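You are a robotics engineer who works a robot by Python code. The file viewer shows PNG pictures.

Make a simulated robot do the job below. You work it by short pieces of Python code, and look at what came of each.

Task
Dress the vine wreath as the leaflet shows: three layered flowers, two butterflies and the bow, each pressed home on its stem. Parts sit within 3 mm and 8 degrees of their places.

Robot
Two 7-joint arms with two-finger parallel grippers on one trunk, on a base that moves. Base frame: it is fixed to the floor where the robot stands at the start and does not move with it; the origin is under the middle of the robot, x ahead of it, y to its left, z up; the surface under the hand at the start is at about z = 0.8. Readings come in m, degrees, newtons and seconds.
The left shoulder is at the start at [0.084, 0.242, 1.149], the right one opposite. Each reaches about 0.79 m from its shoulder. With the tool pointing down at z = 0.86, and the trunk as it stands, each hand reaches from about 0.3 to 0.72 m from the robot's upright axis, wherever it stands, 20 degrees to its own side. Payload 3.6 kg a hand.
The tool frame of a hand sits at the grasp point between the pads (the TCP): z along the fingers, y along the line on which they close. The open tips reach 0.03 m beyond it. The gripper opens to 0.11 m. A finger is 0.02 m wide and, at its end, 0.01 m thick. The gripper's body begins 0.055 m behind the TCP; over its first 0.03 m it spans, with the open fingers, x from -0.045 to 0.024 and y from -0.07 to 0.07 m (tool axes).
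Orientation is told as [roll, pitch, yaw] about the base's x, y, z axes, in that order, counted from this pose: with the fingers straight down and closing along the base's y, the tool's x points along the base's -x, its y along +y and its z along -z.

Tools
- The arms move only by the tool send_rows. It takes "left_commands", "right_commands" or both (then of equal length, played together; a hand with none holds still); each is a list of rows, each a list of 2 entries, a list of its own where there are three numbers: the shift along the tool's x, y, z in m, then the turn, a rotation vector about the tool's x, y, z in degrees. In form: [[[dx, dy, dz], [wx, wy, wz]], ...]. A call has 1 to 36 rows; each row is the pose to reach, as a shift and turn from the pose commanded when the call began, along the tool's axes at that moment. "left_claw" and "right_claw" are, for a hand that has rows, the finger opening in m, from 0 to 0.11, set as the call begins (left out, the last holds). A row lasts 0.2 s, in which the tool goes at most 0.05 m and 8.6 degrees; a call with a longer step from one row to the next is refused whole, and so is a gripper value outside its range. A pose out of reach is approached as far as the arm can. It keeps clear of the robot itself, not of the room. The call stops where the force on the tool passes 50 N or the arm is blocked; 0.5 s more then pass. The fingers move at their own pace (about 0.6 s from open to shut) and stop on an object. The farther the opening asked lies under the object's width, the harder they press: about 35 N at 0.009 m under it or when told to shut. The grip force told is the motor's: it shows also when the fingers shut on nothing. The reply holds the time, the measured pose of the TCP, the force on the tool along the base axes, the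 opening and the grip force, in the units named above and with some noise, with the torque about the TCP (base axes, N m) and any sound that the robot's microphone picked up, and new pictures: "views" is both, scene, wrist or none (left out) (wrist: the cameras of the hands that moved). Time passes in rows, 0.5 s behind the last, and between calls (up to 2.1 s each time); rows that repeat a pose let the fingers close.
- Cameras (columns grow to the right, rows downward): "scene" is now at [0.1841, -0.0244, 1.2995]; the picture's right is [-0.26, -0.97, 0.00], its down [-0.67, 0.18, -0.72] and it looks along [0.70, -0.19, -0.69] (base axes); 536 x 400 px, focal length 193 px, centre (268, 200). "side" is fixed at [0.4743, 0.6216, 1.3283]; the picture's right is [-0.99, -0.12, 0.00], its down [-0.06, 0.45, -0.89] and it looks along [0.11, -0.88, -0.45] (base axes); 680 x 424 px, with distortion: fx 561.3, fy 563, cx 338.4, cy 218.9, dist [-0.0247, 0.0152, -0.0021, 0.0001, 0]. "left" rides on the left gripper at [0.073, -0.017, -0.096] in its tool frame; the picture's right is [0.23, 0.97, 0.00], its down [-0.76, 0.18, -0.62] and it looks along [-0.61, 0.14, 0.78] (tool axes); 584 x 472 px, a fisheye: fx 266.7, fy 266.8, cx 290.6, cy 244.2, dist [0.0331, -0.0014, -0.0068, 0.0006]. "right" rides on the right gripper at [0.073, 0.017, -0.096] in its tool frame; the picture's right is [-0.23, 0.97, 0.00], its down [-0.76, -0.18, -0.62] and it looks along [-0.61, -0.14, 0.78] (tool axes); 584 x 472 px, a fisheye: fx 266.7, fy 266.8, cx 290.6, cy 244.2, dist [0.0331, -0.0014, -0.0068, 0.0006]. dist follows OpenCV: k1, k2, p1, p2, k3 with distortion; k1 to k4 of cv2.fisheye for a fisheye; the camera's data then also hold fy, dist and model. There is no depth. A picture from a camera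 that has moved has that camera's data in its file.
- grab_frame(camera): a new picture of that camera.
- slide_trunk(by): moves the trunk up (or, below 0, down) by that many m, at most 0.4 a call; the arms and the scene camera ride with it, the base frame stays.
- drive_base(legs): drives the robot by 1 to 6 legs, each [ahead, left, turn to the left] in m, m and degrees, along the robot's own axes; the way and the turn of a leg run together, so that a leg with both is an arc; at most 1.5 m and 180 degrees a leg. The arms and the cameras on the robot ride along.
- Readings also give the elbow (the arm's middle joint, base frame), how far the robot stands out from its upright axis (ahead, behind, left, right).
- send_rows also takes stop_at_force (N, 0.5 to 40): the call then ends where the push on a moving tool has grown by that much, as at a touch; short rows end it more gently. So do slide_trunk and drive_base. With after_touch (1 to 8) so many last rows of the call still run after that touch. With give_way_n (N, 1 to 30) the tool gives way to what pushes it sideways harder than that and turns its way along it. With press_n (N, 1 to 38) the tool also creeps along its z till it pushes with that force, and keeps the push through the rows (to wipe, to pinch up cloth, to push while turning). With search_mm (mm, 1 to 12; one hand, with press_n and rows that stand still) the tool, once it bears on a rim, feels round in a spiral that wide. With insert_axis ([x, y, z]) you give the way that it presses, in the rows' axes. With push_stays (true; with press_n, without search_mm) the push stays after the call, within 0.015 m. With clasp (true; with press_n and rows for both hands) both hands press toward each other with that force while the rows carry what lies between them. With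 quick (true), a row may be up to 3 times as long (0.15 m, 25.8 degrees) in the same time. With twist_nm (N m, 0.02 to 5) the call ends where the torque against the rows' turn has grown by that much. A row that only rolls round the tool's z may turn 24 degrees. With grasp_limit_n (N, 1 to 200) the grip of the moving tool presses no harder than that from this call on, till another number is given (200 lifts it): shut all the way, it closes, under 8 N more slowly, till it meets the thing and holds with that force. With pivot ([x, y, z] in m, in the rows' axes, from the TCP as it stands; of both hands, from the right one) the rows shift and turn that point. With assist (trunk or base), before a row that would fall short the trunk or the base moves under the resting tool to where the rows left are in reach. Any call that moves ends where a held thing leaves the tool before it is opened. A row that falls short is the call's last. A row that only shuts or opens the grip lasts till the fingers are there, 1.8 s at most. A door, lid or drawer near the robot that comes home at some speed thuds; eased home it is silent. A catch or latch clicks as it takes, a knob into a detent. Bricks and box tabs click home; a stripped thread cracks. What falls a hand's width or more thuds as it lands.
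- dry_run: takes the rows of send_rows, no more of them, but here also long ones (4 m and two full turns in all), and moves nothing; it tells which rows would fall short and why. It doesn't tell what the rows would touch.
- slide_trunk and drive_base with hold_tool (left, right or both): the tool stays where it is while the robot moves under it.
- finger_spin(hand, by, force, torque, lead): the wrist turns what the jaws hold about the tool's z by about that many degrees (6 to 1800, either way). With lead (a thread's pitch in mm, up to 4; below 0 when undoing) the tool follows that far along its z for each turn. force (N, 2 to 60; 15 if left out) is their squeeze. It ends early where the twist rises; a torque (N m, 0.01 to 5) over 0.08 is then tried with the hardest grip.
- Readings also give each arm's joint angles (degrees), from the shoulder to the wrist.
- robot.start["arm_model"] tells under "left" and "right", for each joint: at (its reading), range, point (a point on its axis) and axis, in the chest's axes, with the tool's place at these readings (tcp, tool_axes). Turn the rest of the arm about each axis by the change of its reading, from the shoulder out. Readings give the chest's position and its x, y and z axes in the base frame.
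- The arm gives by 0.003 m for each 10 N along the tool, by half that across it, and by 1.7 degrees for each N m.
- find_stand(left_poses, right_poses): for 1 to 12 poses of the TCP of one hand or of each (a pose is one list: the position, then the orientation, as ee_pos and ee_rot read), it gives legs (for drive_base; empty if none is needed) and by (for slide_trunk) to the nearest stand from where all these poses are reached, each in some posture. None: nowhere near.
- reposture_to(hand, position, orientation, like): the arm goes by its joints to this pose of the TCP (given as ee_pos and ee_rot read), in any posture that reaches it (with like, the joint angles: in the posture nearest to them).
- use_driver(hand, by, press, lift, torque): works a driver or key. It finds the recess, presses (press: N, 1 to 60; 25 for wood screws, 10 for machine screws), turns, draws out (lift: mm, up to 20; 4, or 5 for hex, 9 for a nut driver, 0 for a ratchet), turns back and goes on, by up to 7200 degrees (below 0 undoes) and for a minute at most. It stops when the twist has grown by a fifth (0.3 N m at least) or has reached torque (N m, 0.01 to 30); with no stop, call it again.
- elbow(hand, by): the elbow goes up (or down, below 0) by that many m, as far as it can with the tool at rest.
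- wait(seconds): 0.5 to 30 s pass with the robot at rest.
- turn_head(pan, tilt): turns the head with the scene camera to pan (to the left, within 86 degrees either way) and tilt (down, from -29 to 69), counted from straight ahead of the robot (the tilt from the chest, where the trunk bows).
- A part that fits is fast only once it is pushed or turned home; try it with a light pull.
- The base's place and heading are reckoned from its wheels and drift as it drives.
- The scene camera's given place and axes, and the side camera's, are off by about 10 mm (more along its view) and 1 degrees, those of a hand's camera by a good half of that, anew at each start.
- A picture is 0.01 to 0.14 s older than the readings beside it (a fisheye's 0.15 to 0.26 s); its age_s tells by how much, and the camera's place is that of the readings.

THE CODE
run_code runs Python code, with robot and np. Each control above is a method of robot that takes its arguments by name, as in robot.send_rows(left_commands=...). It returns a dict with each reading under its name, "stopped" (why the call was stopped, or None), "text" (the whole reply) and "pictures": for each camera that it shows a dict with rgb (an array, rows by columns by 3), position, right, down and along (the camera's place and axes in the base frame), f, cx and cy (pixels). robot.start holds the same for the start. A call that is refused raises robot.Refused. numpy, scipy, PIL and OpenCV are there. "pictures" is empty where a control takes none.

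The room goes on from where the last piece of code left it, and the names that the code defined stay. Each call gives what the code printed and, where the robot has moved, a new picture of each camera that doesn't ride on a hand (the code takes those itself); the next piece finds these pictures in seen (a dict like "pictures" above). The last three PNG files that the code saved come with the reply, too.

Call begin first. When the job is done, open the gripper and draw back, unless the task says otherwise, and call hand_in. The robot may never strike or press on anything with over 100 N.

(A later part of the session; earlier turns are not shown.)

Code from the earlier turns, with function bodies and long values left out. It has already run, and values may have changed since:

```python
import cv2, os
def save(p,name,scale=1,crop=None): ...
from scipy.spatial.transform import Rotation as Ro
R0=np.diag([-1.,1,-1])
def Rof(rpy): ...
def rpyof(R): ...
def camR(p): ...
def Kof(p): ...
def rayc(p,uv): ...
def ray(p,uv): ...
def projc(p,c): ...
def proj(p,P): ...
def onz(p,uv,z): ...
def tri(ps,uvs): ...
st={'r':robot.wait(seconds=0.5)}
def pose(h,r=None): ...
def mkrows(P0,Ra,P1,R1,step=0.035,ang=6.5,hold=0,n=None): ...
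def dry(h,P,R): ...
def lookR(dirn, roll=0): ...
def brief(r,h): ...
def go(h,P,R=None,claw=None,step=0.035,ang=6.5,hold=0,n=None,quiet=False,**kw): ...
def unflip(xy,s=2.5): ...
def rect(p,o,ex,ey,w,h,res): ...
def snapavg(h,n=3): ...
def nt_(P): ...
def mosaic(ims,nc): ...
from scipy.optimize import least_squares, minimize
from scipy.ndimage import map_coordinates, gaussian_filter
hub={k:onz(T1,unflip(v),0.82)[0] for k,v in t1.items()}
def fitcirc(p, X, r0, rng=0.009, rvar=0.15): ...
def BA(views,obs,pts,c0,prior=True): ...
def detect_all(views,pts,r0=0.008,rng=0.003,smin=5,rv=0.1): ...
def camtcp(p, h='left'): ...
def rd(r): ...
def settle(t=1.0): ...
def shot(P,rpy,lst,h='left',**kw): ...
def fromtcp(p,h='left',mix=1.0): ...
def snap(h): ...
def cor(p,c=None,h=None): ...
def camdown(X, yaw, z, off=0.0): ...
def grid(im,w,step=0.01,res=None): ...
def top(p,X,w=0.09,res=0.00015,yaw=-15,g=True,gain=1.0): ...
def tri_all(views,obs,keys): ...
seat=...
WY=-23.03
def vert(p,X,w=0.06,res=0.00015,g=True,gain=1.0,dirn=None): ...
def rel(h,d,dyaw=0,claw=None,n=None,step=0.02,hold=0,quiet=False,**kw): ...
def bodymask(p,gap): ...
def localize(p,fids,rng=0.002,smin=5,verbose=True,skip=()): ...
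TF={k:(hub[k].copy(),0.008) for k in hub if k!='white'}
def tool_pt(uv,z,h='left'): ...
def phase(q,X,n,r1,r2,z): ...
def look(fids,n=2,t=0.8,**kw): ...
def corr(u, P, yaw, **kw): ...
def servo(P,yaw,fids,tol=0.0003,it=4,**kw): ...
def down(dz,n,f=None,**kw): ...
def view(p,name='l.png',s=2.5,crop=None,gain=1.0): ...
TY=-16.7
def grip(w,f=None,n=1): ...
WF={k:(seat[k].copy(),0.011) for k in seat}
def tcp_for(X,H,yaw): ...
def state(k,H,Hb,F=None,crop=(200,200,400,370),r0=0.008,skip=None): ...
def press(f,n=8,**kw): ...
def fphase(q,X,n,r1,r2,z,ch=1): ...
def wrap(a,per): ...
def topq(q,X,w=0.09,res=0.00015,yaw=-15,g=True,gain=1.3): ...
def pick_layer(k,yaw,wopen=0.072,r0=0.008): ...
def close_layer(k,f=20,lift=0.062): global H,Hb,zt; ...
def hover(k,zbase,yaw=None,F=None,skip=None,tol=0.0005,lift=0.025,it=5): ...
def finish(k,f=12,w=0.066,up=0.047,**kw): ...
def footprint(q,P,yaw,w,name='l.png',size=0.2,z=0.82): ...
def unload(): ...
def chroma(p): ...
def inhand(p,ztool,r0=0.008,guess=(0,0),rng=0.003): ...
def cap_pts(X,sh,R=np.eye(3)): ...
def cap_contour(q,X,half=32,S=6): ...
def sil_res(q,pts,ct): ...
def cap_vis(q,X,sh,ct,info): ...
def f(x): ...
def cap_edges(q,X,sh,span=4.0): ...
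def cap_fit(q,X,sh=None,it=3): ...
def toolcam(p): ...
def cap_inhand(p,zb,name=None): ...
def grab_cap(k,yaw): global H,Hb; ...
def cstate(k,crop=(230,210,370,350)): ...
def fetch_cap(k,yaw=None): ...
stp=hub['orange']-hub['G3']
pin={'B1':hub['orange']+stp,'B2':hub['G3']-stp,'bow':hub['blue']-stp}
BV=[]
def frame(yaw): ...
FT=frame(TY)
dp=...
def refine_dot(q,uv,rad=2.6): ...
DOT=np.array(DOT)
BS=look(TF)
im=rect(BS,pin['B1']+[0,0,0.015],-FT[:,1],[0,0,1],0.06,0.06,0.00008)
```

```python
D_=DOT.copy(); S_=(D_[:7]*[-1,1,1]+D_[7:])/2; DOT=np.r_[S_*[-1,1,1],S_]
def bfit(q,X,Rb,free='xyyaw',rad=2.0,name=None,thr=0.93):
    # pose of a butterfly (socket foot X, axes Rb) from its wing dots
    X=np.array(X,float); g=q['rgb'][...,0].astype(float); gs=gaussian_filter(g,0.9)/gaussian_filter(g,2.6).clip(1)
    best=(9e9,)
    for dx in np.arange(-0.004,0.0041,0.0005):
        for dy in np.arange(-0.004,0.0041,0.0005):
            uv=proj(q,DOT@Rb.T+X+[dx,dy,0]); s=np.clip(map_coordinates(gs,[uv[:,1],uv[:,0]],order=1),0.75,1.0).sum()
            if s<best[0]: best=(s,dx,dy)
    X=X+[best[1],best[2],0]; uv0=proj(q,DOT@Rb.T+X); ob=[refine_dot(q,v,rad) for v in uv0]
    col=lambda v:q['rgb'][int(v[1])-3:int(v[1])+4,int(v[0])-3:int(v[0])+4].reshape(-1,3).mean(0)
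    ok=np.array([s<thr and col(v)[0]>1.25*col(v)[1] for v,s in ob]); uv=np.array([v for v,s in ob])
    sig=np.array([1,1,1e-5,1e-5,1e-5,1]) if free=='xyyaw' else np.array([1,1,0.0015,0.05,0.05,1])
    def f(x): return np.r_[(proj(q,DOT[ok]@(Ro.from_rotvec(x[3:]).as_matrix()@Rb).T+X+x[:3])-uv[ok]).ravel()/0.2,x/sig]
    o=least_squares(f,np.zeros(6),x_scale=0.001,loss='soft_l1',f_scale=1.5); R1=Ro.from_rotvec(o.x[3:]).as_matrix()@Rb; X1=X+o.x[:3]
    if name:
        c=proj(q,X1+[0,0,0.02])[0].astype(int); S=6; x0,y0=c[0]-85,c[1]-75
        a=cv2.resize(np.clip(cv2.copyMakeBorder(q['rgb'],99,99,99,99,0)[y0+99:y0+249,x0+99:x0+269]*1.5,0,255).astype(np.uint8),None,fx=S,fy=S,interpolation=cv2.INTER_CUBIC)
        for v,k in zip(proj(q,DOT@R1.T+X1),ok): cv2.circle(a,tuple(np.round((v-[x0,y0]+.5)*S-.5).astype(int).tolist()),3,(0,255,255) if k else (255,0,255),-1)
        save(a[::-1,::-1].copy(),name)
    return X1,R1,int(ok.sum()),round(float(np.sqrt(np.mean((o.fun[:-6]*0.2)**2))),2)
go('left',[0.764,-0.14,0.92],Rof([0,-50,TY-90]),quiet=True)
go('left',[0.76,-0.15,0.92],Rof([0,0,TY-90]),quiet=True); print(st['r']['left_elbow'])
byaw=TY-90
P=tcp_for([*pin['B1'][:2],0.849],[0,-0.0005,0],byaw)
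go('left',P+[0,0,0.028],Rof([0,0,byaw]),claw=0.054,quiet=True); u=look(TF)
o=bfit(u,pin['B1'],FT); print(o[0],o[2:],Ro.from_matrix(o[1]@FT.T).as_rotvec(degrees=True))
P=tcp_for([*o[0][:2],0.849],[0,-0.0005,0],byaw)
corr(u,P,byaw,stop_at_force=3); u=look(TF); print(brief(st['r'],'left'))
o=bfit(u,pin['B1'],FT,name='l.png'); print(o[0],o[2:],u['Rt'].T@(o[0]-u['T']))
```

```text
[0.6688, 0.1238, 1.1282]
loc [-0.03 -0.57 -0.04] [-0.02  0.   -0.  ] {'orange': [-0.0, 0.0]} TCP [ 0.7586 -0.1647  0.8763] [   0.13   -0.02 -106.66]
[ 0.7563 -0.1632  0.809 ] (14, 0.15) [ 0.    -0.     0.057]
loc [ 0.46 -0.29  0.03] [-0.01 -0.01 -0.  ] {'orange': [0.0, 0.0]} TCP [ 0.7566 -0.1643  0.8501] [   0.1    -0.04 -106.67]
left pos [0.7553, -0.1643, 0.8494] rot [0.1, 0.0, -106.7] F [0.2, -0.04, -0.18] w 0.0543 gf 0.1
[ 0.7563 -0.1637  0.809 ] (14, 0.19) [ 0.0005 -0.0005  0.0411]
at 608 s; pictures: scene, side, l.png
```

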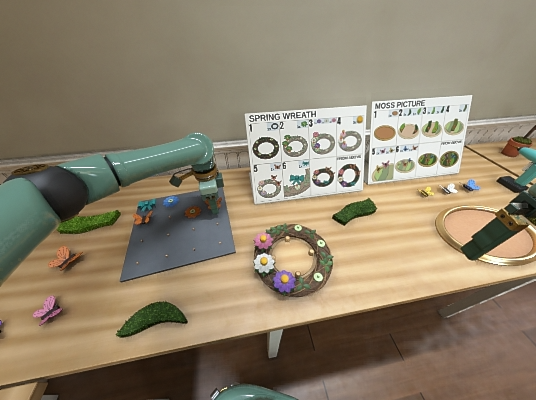

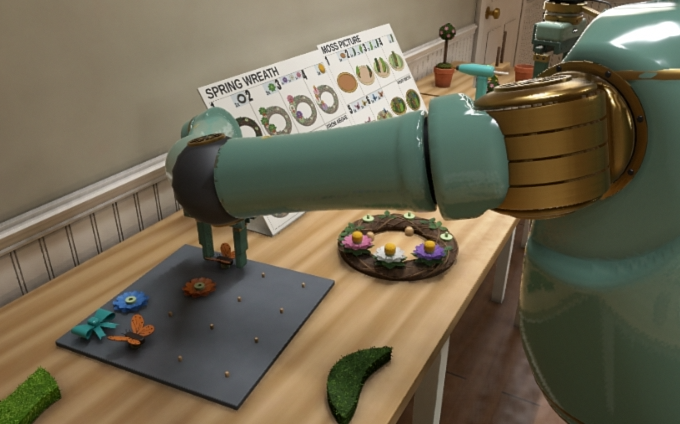

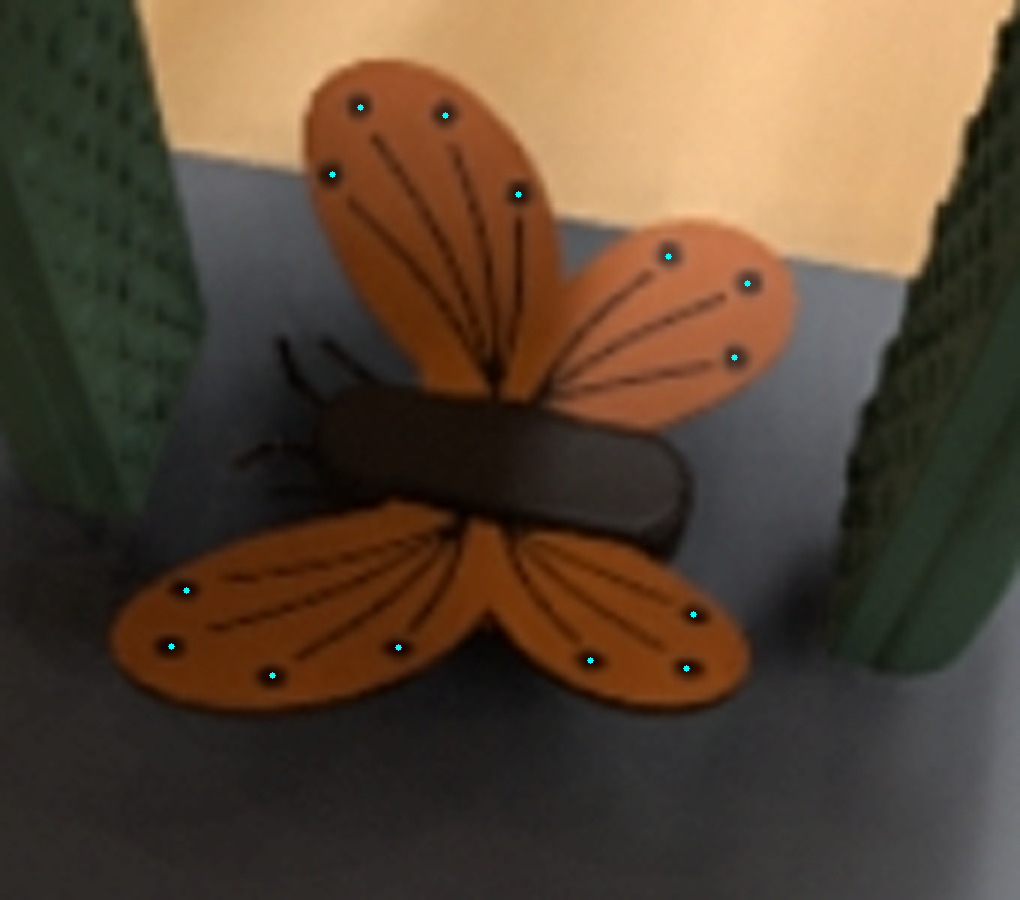

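```python
def brep(u,k,name='l.png',free='all'):
    o=bfit(u,pin[k],FT,free=free,name=name); print('foot-pin',(FT.T@(o[0]-pin[k])*1e3).round(2),'rot',Ro.from_matrix(FT.T@o[1]).as_rotvec(degrees=True).round(1),o[2:],'F',st['r']['left_mean force'],'w',st['r']['left_grip_width'],st['r']['left_finger_force']); return o
for w in(0.041,0.036):
    grip(w,4); u=look(TF,verbose=False); o=brep(u,'B1')
```

```text
left pos [0.7551, -0.1627, 0.8486] rot [0.0, 0.0, -106.7] F [0.09, -0.14, -0.07] w 0.0424 gf 0.1 | left joints allow a turn about the tool's z of: [170.0, -180.0]
foot-pin [-0.15 -0.03  0.63] rot [0.  0.2 0.1] (14, 0.09) F [0.0, -0.25, -0.13] w 0.0426 0.1
left pos [0.7569, -0.1639, 0.8496] rot [-0.1, 0.1, -106.7] F [0.1, 0.34, -0.21] w 0.0367 gf 0.0 | left joints allow a turn about the tool's z of: [170.0, -180.0]
foot-pin [0.02 0.68 0.76] rot [0.1 0.3 0.9] (14, 0.1) F [-0.47, -0.13, 0.22] w 0.0367 0.0
at 612 s; pictures: scene, side, l.png
```

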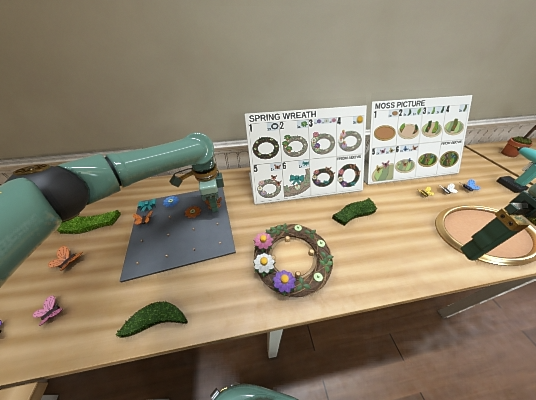

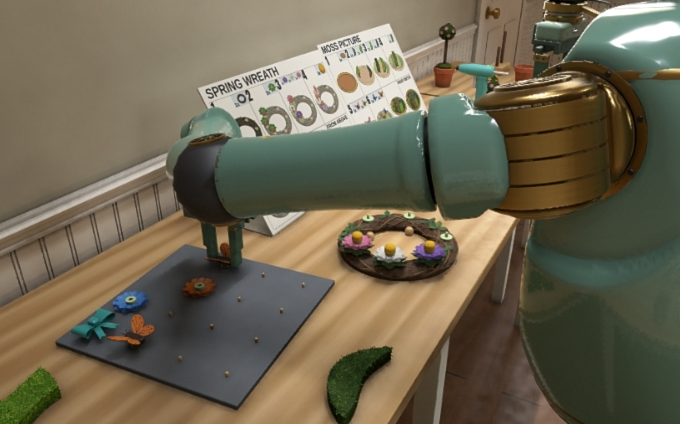

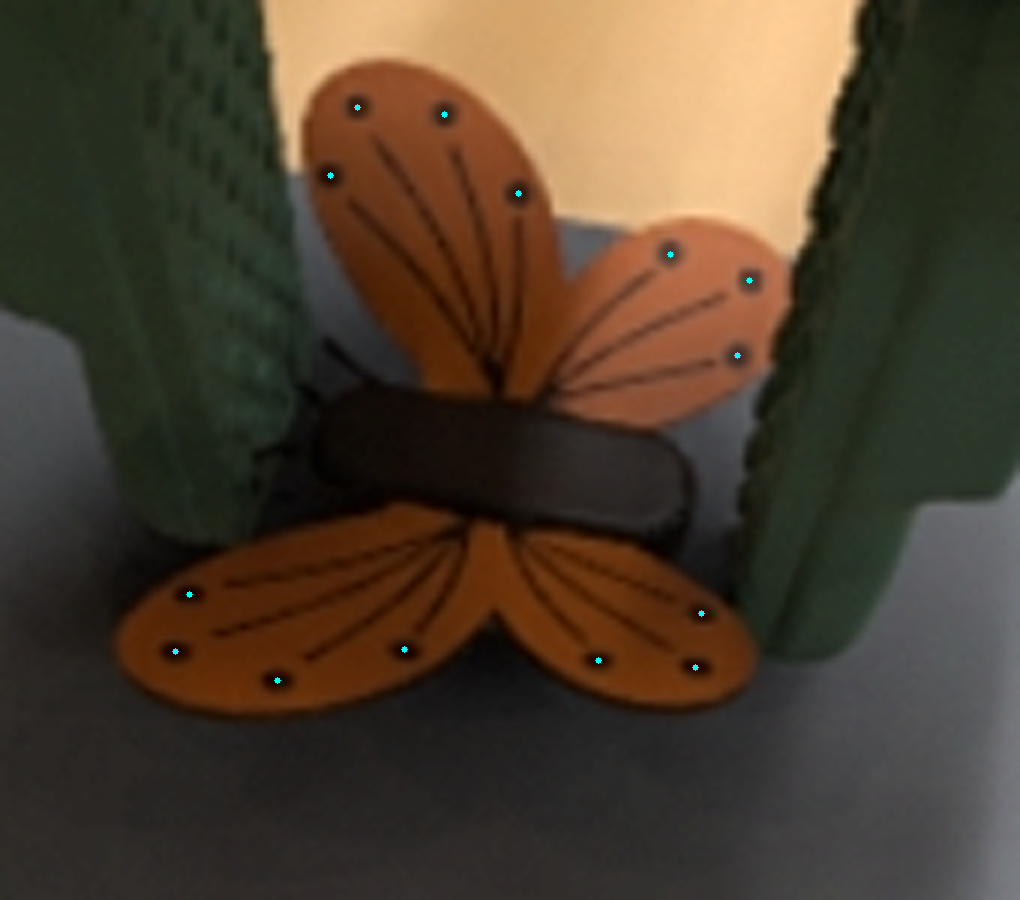

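```python
rel('left',-FT[:,1]*0.0013,quiet=True)
grip(0.0,4); u=look(TF,verbose=False); o=brep(u,'B1')
```

```text
left pos [0.7553, -0.1633, 0.8498] rot [-0.1, 0.1, -106.7] F [0.24, -0.24, 0.07] w 0.0337 gf 3.3 | left joints allow a turn about the tool's z of: [170.0, -180.0]
foot-pin [ 0.01 -0.13  0.31] rot [-0.1  0.2  0.3] (14, 0.1) F [0.3, -0.03, 0.74] w 0.0337 2.9
at 613 s; pictures: scene, side, l.png
```

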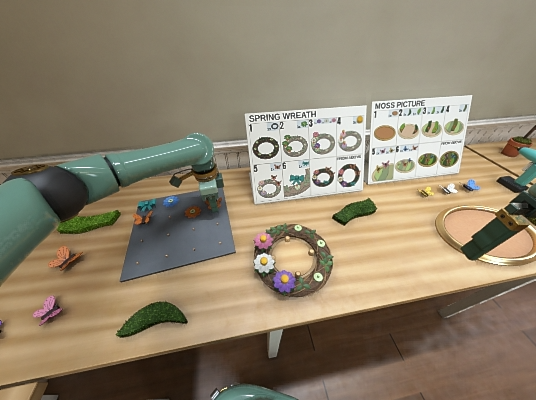

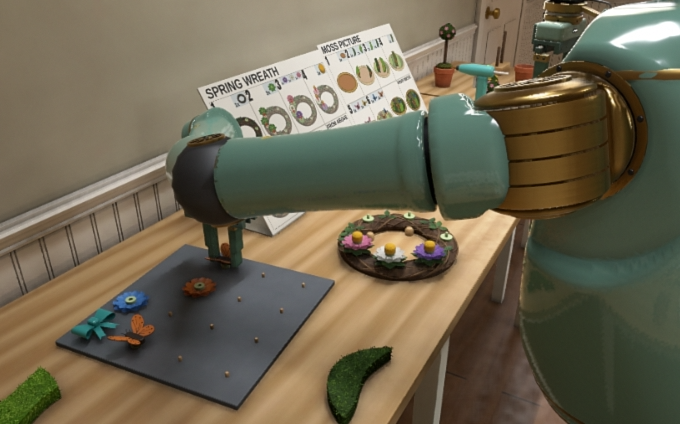

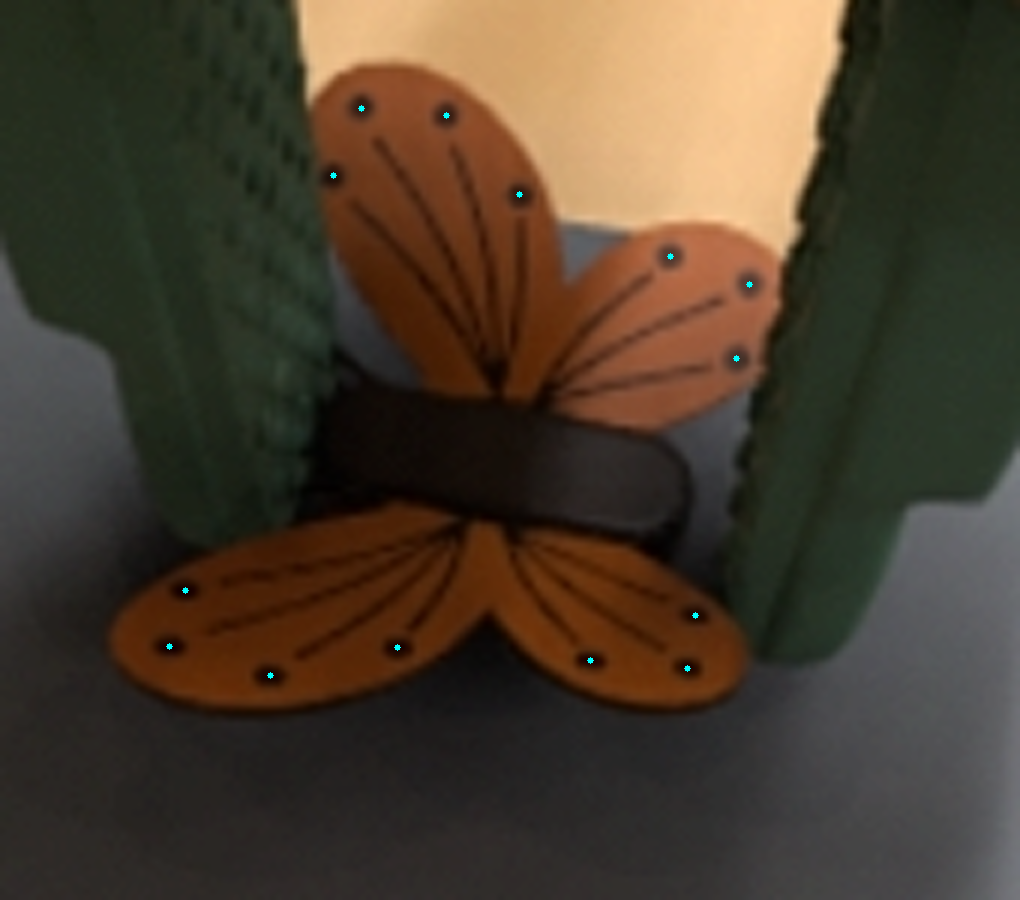

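```python
grip(0.0,12); u=look(TF,verbose=False); o=brep(u,'B1')
Hb=u['Rt'].T@(o[0]-u['T']); Rh=u['Rt'].T@o[1]; print(Hb)
def b_inhand(p,name='l.png'):
    o=bfit(toolcam(p),R0@Hb,R0@Rh,free='all',name=name); return R0@o[0],R0@o[1],o[2],o[3]
Rh0=Rof([0,0,byaw]).T@FT
down(-0.012,8); down(-0.055,4); u=look(TF,verbose=False); o=b_inhand(u['p']); print(o[0],Ro.from_matrix(Rh0.T@o[1]).as_rotvec(degrees=True),o[2:])
```

```text
left pos [0.7559, -0.1638, 0.8498] rot [-0.1, 0.1, -106.7] F [-0.06, -0.07, 0.45] w 0.0328 gf 9.4 | left joints allow a turn about the tool's z of: [170.0, -180.0]
foot-pin [ 0.41 -0.17  0.84] rot [-0.2  0.   0.3] (14, 0.11) F [0.01, 0.07, 0.45] w 0.0327 11.0
[0.0003 0.0009 0.0403]
left pos [0.7544, -0.1626, 0.8612] rot [-0.2, 0.0, -106.7] F [0.0, 0.5, 0.1] w 0.0327 gf 10.0 | left joints allow a turn about the tool's z of: [170.0, -180.0]
left pos [0.7544, -0.1629, 0.9159] rot [0.0, 0.1, -106.6] F [1.2, -0.4, -0.7] w 0.0327 gf 10.0 | left joints allow a turn about the tool's z of: [180.0, -190.0]
[0.0004 0.0008 0.0402] [0.0041 0.1967 0.2743] (14, 0.13)
at 619 s; pictures: scene, side, l.png
```

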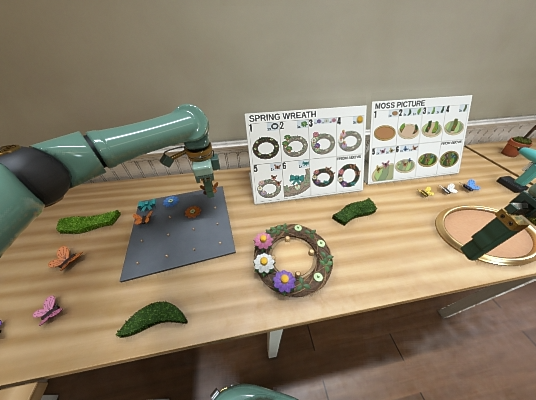

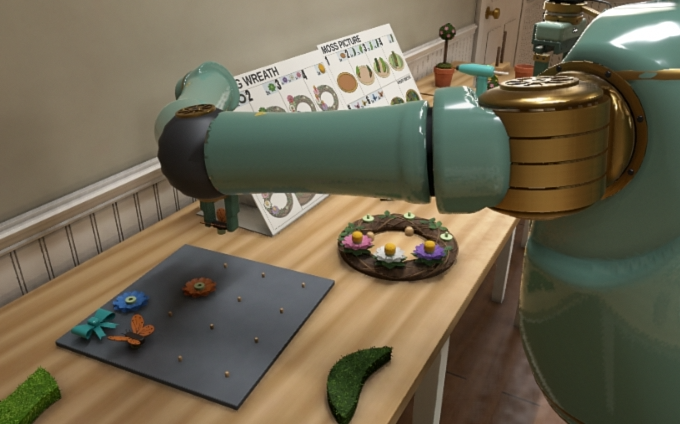

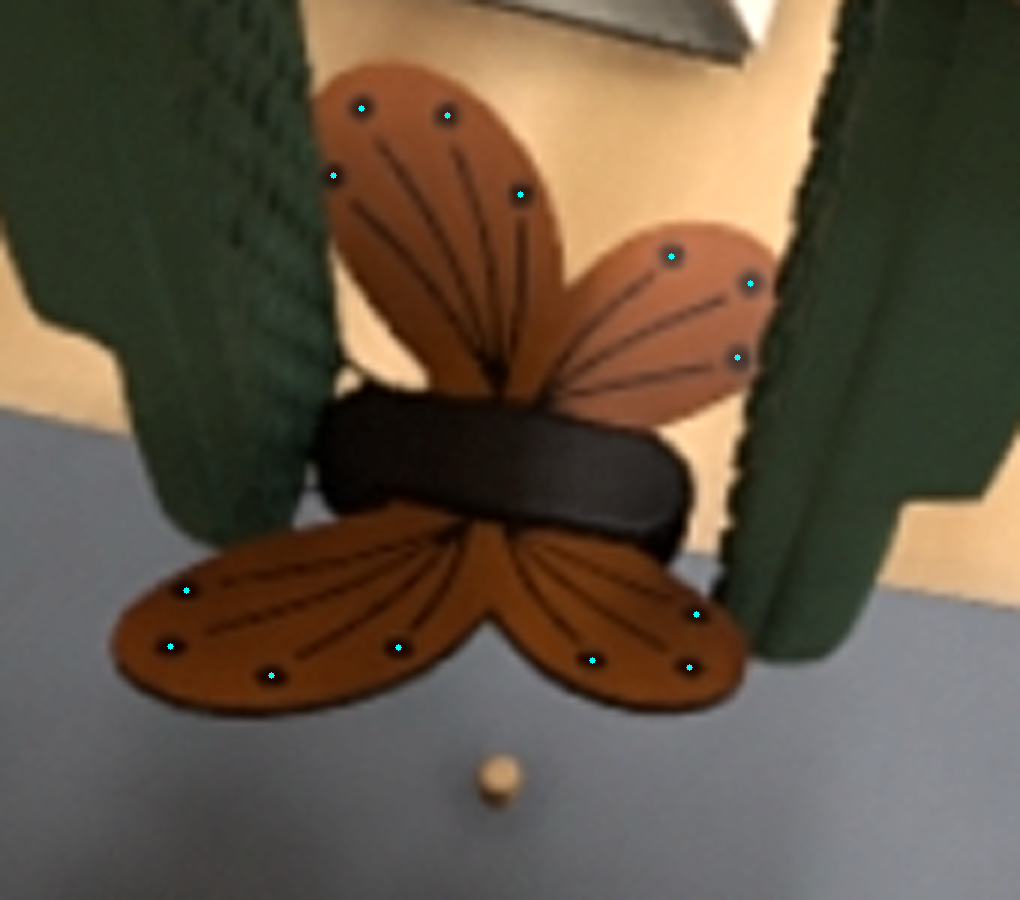

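```python
Hb=o[0].copy(); Rh=o[1]
BY=WY-90
go('left',[0.58,-0.19,0.935],Rof([0,0,BY]),step=0.025,quiet=True)
print(dry('left',[*seat['b1'][:2],0.865],Rof([0,0,BY])))
u=hover('b1',0.841,yaw=BY,tol=0.0005); o=b_inhand(u['p'],'l2.png'); print(o[0],Ro.from_matrix(Rh0.T@o[1]).as_rotvec(degrees=True),o[2:])
```

```text
every row is in reach
 servo 2 [ 0.47  0.15 -0.7 ] [ 0.2   0.35 -0.01]
[0.0003 0.0008 0.0402] [-0.1132  0.1458  0.1693] (14, 0.14)
at 625 s; pictures: scene, side, l3.png, l.png, l2.png
```

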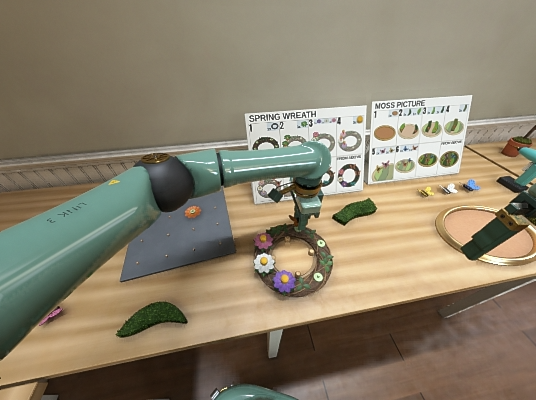

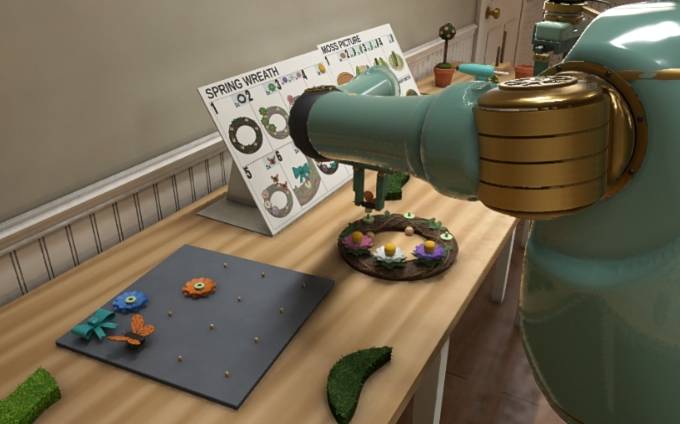

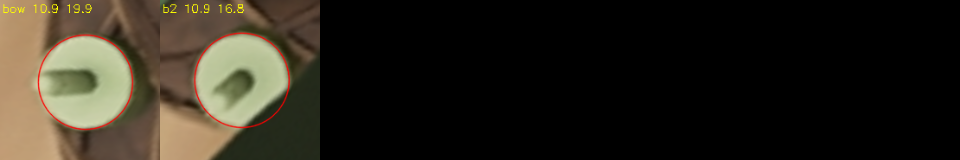

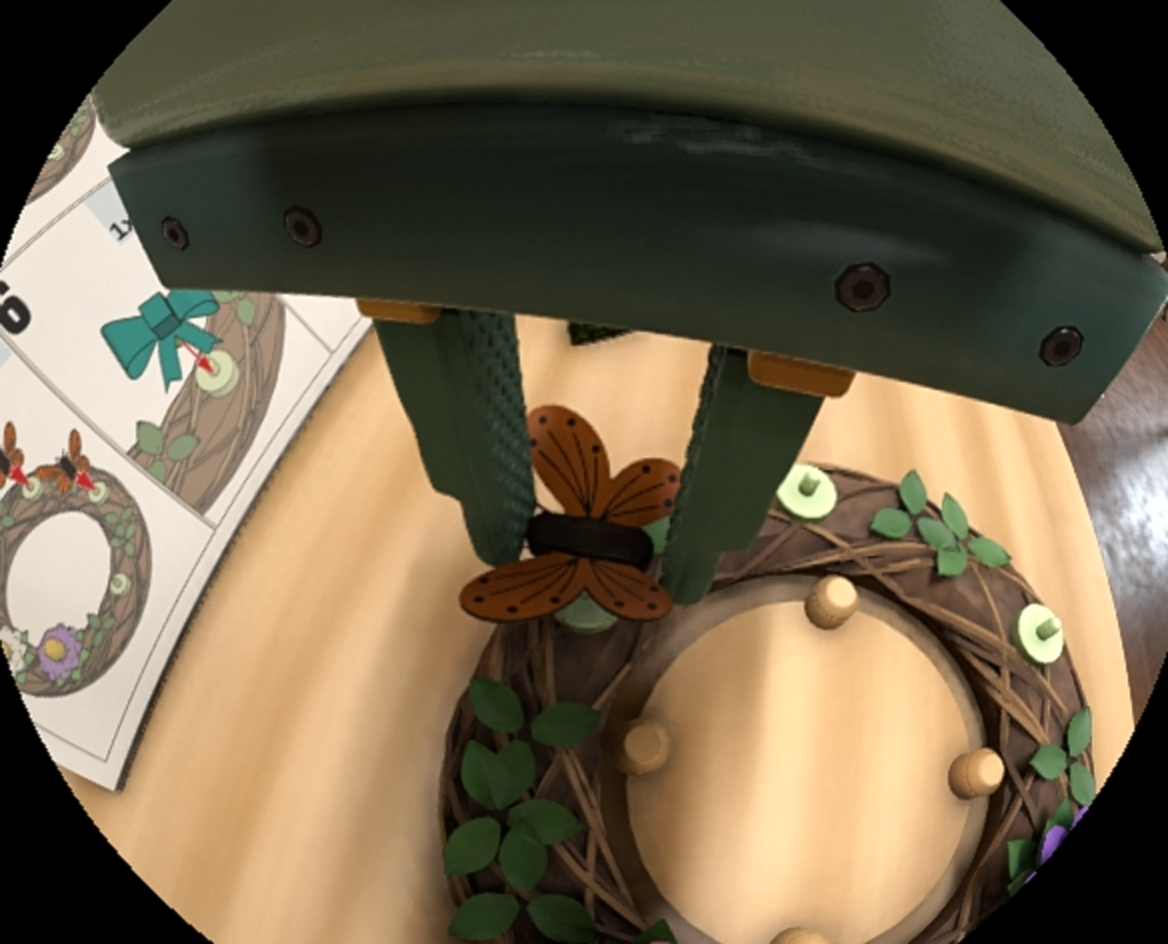

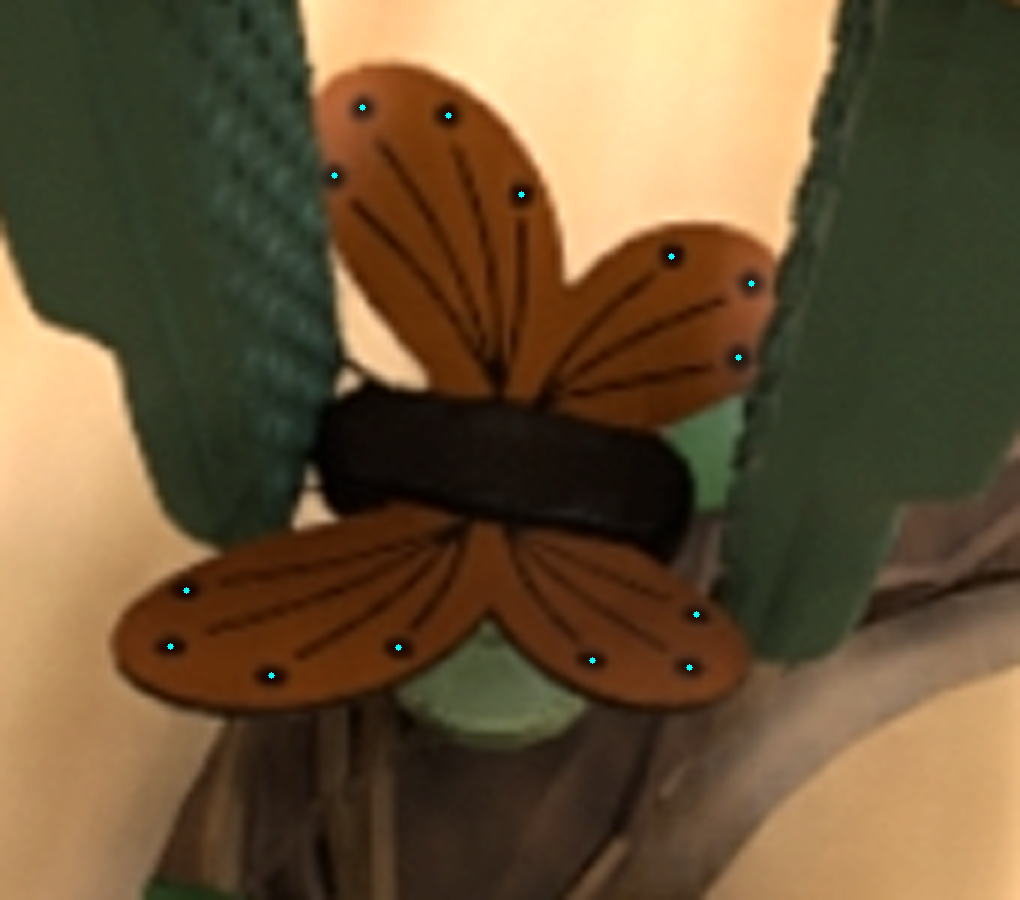

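```python
def bstate(k):
    u=look(WF,skip=(k,)); o=b_inhand(u['p']); X=u['T']+u['Rt']@o[0]
    print('foot - seat (mm)',((X-seat[k])*1e3).round(2),'rot',Ro.from_matrix(frame(WY).T@u['Rt']@o[1]).as_rotvec(degrees=True).round(1),'inhand',(o[0]*1e3).round(2),o[2:],'F',st['r']['left_mean force'],'w',st['r']['left_grip_width']); return u
r=down(0.018,21,f=3.5); u=bstate('b1')
```

```text
left pos [0.5257, -0.3418, 0.8664] rot [0.3, 0.3, -113.1] F [-0.2, 0.5, -0.6] w 0.0326 gf 10.0 STOPPED: stopped in row 20 (left hand): the force on the tool changed by as much as was asked; the commanded pose now lies on the row's line, as far along as the tool got | left joints allow a turn about the tool's z of: [190.0, -170.0] ; heard: snap ; stopped in row 20 (left hand): the force on the tool changed by as much as was asked; the commanded pose now lies on the row's line, as far along as the tool got
loc [-0.48  0.3   0.89] [0.02 0.05 0.  ] {'bow': [-0.1, 0.1], 'b2': [0.1, -0.1]} TCP [ 0.5254 -0.3408  0.868 ] [   0.21    0.24 -113.08]
foot - seat (mm) [ 0.56 -0.12  0.52] rot [0.2 0.2 0.1] inhand [ 0.26  0.79 40.19] (14, 0.13) F [0.04, 0.18, -1.23] w 0.0326
at 631 s; pictures: scene, side, l.png
```

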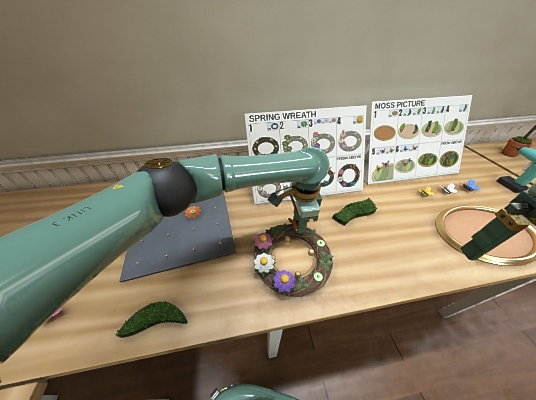

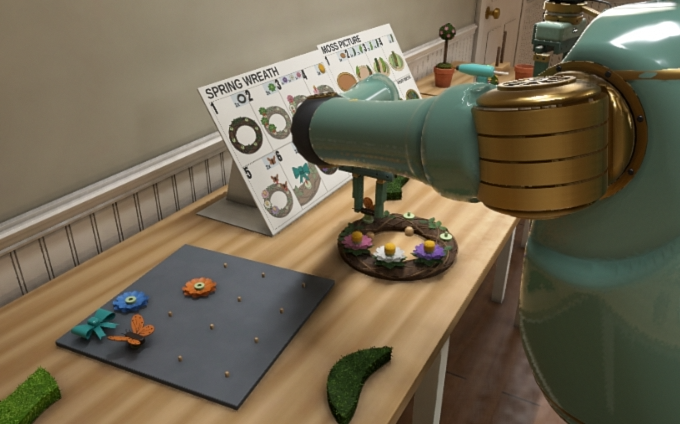

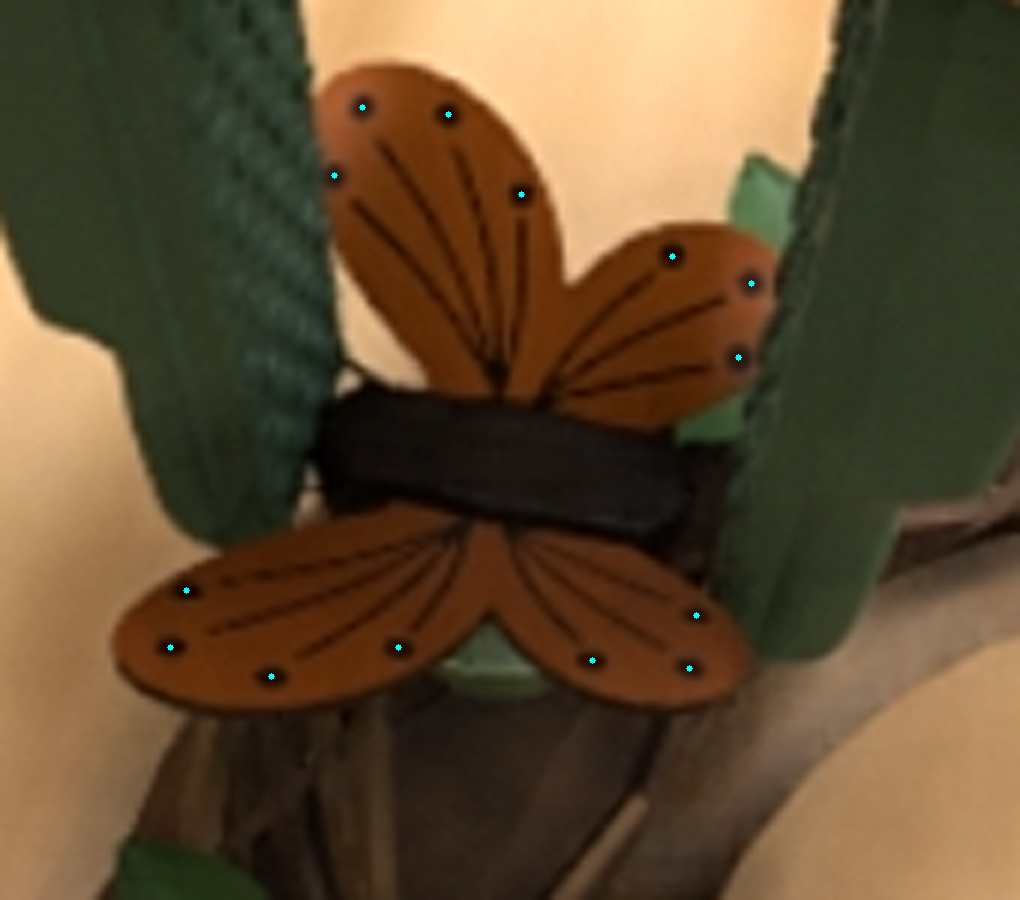

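```python
r=press(6,9); u=bstate('b1'); unload(); grip(0.05,n=2); down(-0.06,5); WF.pop('b1')
go('left',[0.58,-0.19,0.935],Rof([0,0,BY]),quiet=True)
P=tcp_for([*pin['B2'][:2],0.849],[0.0,0.0008,0],byaw)
go('left',P+[0,0,0.075],Rof([0,0,byaw]),claw=0.047,quiet=True); settle(0.6)
go('left',P+[0,0,0.028],Rof([0,0,byaw]),quiet=True); u=look(TF); o=brep(u,'B2',free='xyyaw'); print(st['r']['left_elbow'])
P=tcp_for([*o[0][:2],0.849],[0.0002,0.0008,0],byaw)
corr(u,P,byaw,stop_at_force=3); u=look(TF); o=brep(u,'B2',free='xyyaw'); print(u['Rt'].T@(o[0]-u['T'])); view(u['p'],'l2.png',s=2,gain=1.3)
```

```text
left pos [0.5256, -0.3414, 0.8664] rot [0.4, 0.3, -113.1] F [1.13, -0.22, 5.44] w 0.0326 gf 9.9 | left joints allow a turn about the tool's z of: [190.0, -170.0]
loc [-0.4   0.47  1.13] [ 0.01  0.04 -0.02] {'bow': [-0.1, -0.0], 'b2': [0.0, 0.0]} TCP [ 0.5251 -0.3408  0.8676] [   0.28    0.29 -113.07]
foot - seat (mm) [ 0.32 -0.09  0.13] rot [0.2 0.2 0.1] inhand [ 0.24  0.79 40.2 ] (14, 0.13) F [1.56, -0.05, 5.79] w 0.0326
after unload [1.06, -0.56, 3.4]
after unload [1.07, -0.31, 1.44]
left pos [0.5251, -0.3414, 0.8668] rot [0.3, 0.3, -113.1] F [0.32, -0.15, 0.68] w 0.0496 gf 0.0 | left joints allow a turn about the tool's z of: [190.0, -170.0]
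left pos [0.5242, -0.3413, 0.9261] rot [0.4, 0.3, -113.1] F [1.1, -0.3, 0.5] w 0.0496 gf 0.1 | left joints allow a turn about the tool's z of: [210.0, -170.0]
loc [0. 0. 0.] [0. 0. 0.] {} TCP [0.8184 0.0494 0.877 ] [  -0.05    0.07 -106.8 ]
foot-pin [ 0.21 -1.67 -0.  ] rot [-0.   0.  -0.1] (14, 0.09) F [-0.02, 0.05, 0.11] w 0.0468 0.1
[0.6518, 0.2804, 1.1234]
loc [0. 0. 0.] [0. 0. 0.] {} TCP [0.8183 0.0489 0.8492] [  -0.      0.13 -106.76]
foot-pin [-0.22 -1.07  0.  ] rot [ 0. -0. -0.] (14, 0.12) F [-0.38, -0.05, -0.01] w 0.0468 0.1
[0.0008 0.0005 0.0402]
at 646 s; pictures: scene, side, l.png, l2.png
```

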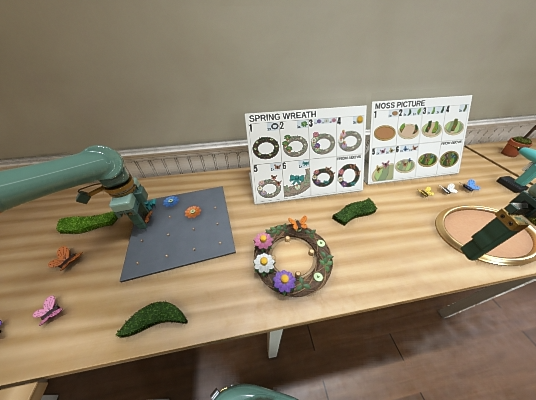

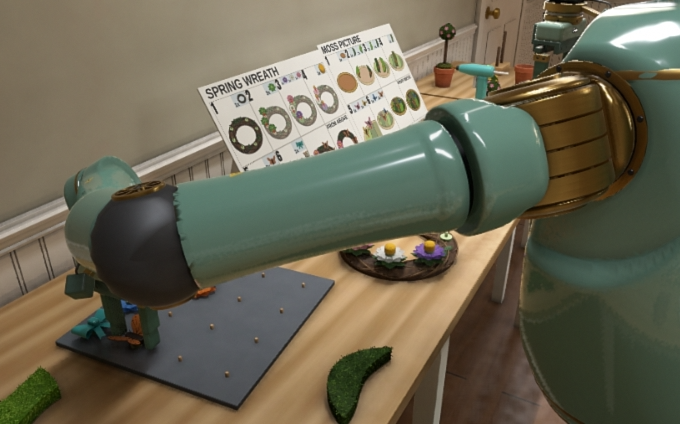

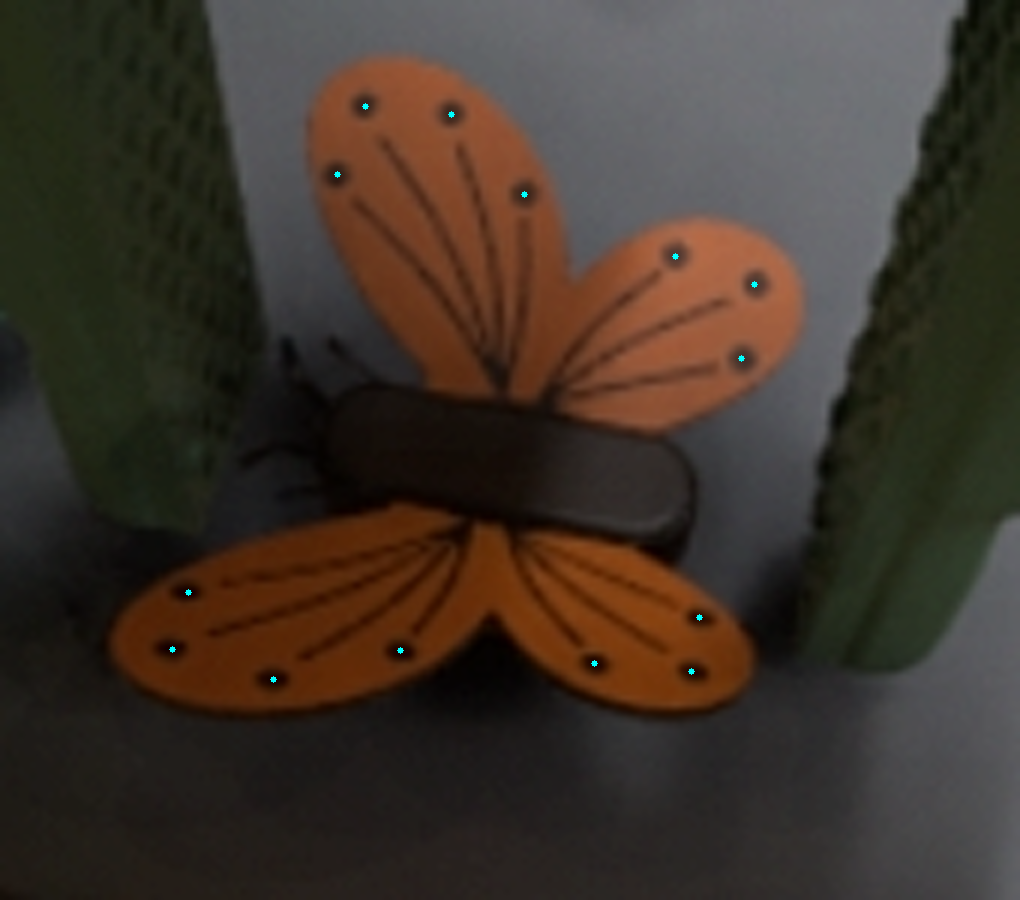

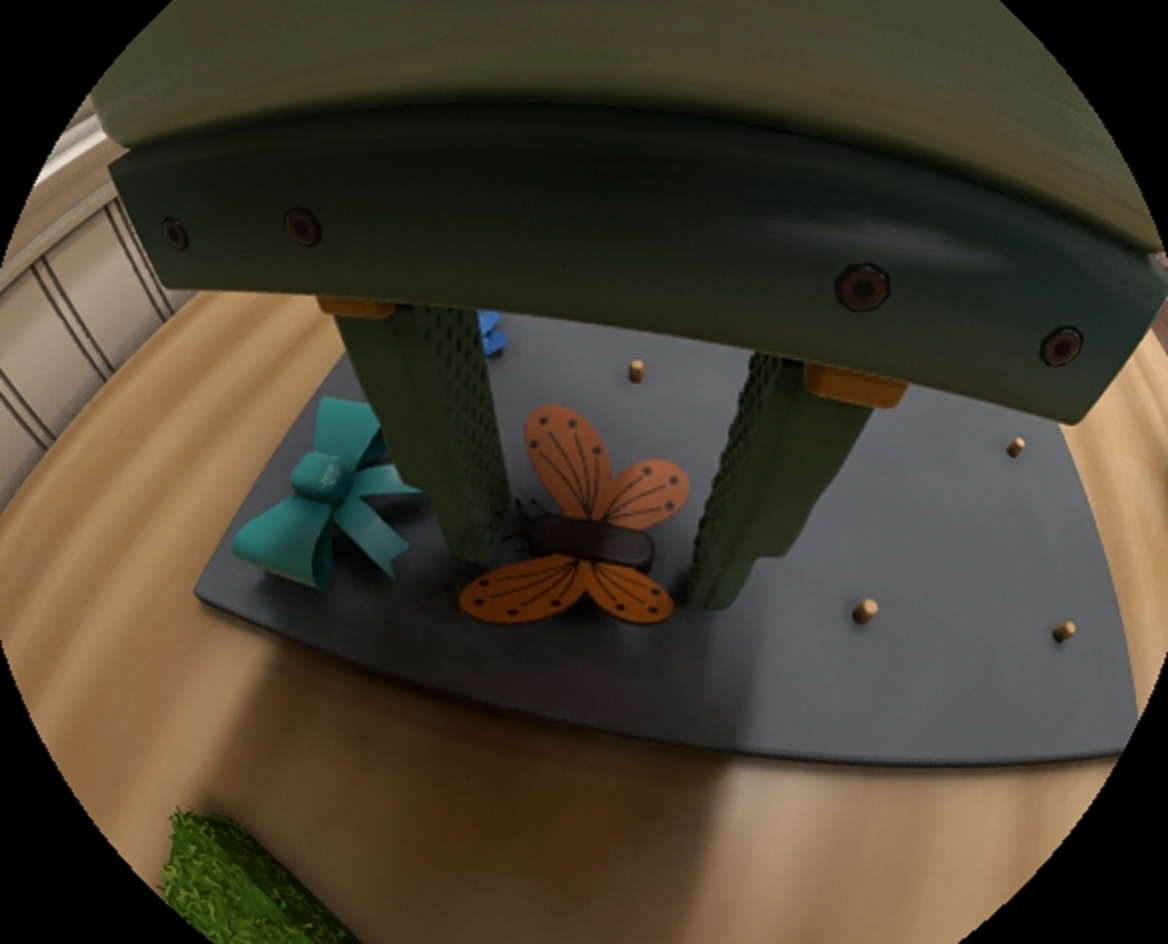

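```python
grip(0.038,4); grip(0.0,4); u=look(TF,verbose=False); o=brep(u,'B2'); grip(0.0,12); u=look(TF,verbose=False); o=brep(u,'B2')
Hb=u['Rt'].T@(o[0]-u['T']); Rh=u['Rt'].T@o[1]
down(-0.012,8); down(-0.06,4); u=look(TF,verbose=False); o=b_inhand(u['p']); print(o[0],Ro.from_matrix(Rh0.T@o[1]).as_rotvec(degrees=True),o[2:])
assert o[2]>=10 and np.abs(Ro.from_matrix(Rh0.T@o[1]).as_rotvec(degrees=True)).max()<2
Hb=o[0].copy(); Rh=o[1]
go('left',[0.56,-0.19,0.94],Rof([0,0,BY]),step=0.025,quiet=True)
P=tcp_for([*seat['b2'][:2],0.885],Hb,BY); go('left',P+[0,0,0.012],Rof([0,0,BY]),step=0.025,quiet=True); u=look(WF)
u=hover('b2',0.841,yaw=BY,tol=0.0005); o=b_inhand(u['p'],'l2.png'); print(o[0],Ro.from_matrix(Rh0.T@o[1]).as_rotvec(degrees=True),o[2:])
```

```text
left pos [0.8175, 0.0493, 0.8486] rot [-0.1, 0.1, -106.4] F [0.02, -0.17, 0.23] w 0.0367 gf 0.0 | left joints allow a turn about the tool's z of: [150.0, -190.0]
left pos [0.8176, 0.0491, 0.8481] rot [-0.2, 0.1, -106.4] F [0.18, -0.07, -0.16] w 0.0336 gf 2.6 | left joints allow a turn about the tool's z of: [150.0, -190.0]
foot-pin [-0.1  -1.05  0.84] rot [-0.9  0.3  1.5] (14, 0.15) F [-0.07, 0.03, 0.03] w 0.0334 2.6
left pos [0.8174, 0.049, 0.8483] rot [0.1, 0.0, -106.4] F [0.21, -0.05, -0.02] w 0.033 gf 10.5 | left joints allow a turn about the tool's z of: [150.0, -190.0]
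foot-pin [ 0.14 -0.84  0.57] rot [-0.5 -0.3  1.7] (14, 0.16) F [0.12, 0.26, -0.16] w 0.0329 10.1
left pos [0.8178, 0.0491, 0.8605] rot [0.1, 0.0, -106.4] F [-0.1, -0.1, 0.8] w 0.0329 gf 10.1 | left joints allow a turn about the tool's z of: [150.0, -190.0]
left pos [0.8167, 0.0509, 0.9227] rot [0.2, 0.0, -106.4] F [-0.1, 0.8, 0.2] w 0.0329 gf 10.1 | left joints allow a turn about the tool's z of: [160.0, -190.0]
[0.0008 0.0007 0.0386] [-0.4805 -0.051   1.4528] (14, 0.23)
loc [0.82 0.5  0.15] [ 0.02 -0.03 -0.02] {'bow': [-0.0, -0.1], 'b2': [0.0, 0.1]} TCP [ 0.4472 -0.361   0.9357] [  -0.02   -0.15 -113.13]
 servo 1 [-0.09 -0.58 -2.05] [-0.11 -0.12 -0.05]
 servo 1 [-0.24 -0.16 -0.44] [-0.08 -0.14 -0.05]
[0.0007 0.0005 0.0387] [-0.8422 -0.2102  1.2476] (13, 0.11)
at 665 s; pictures: scene, side, l3.png, l.png, l2.png
```

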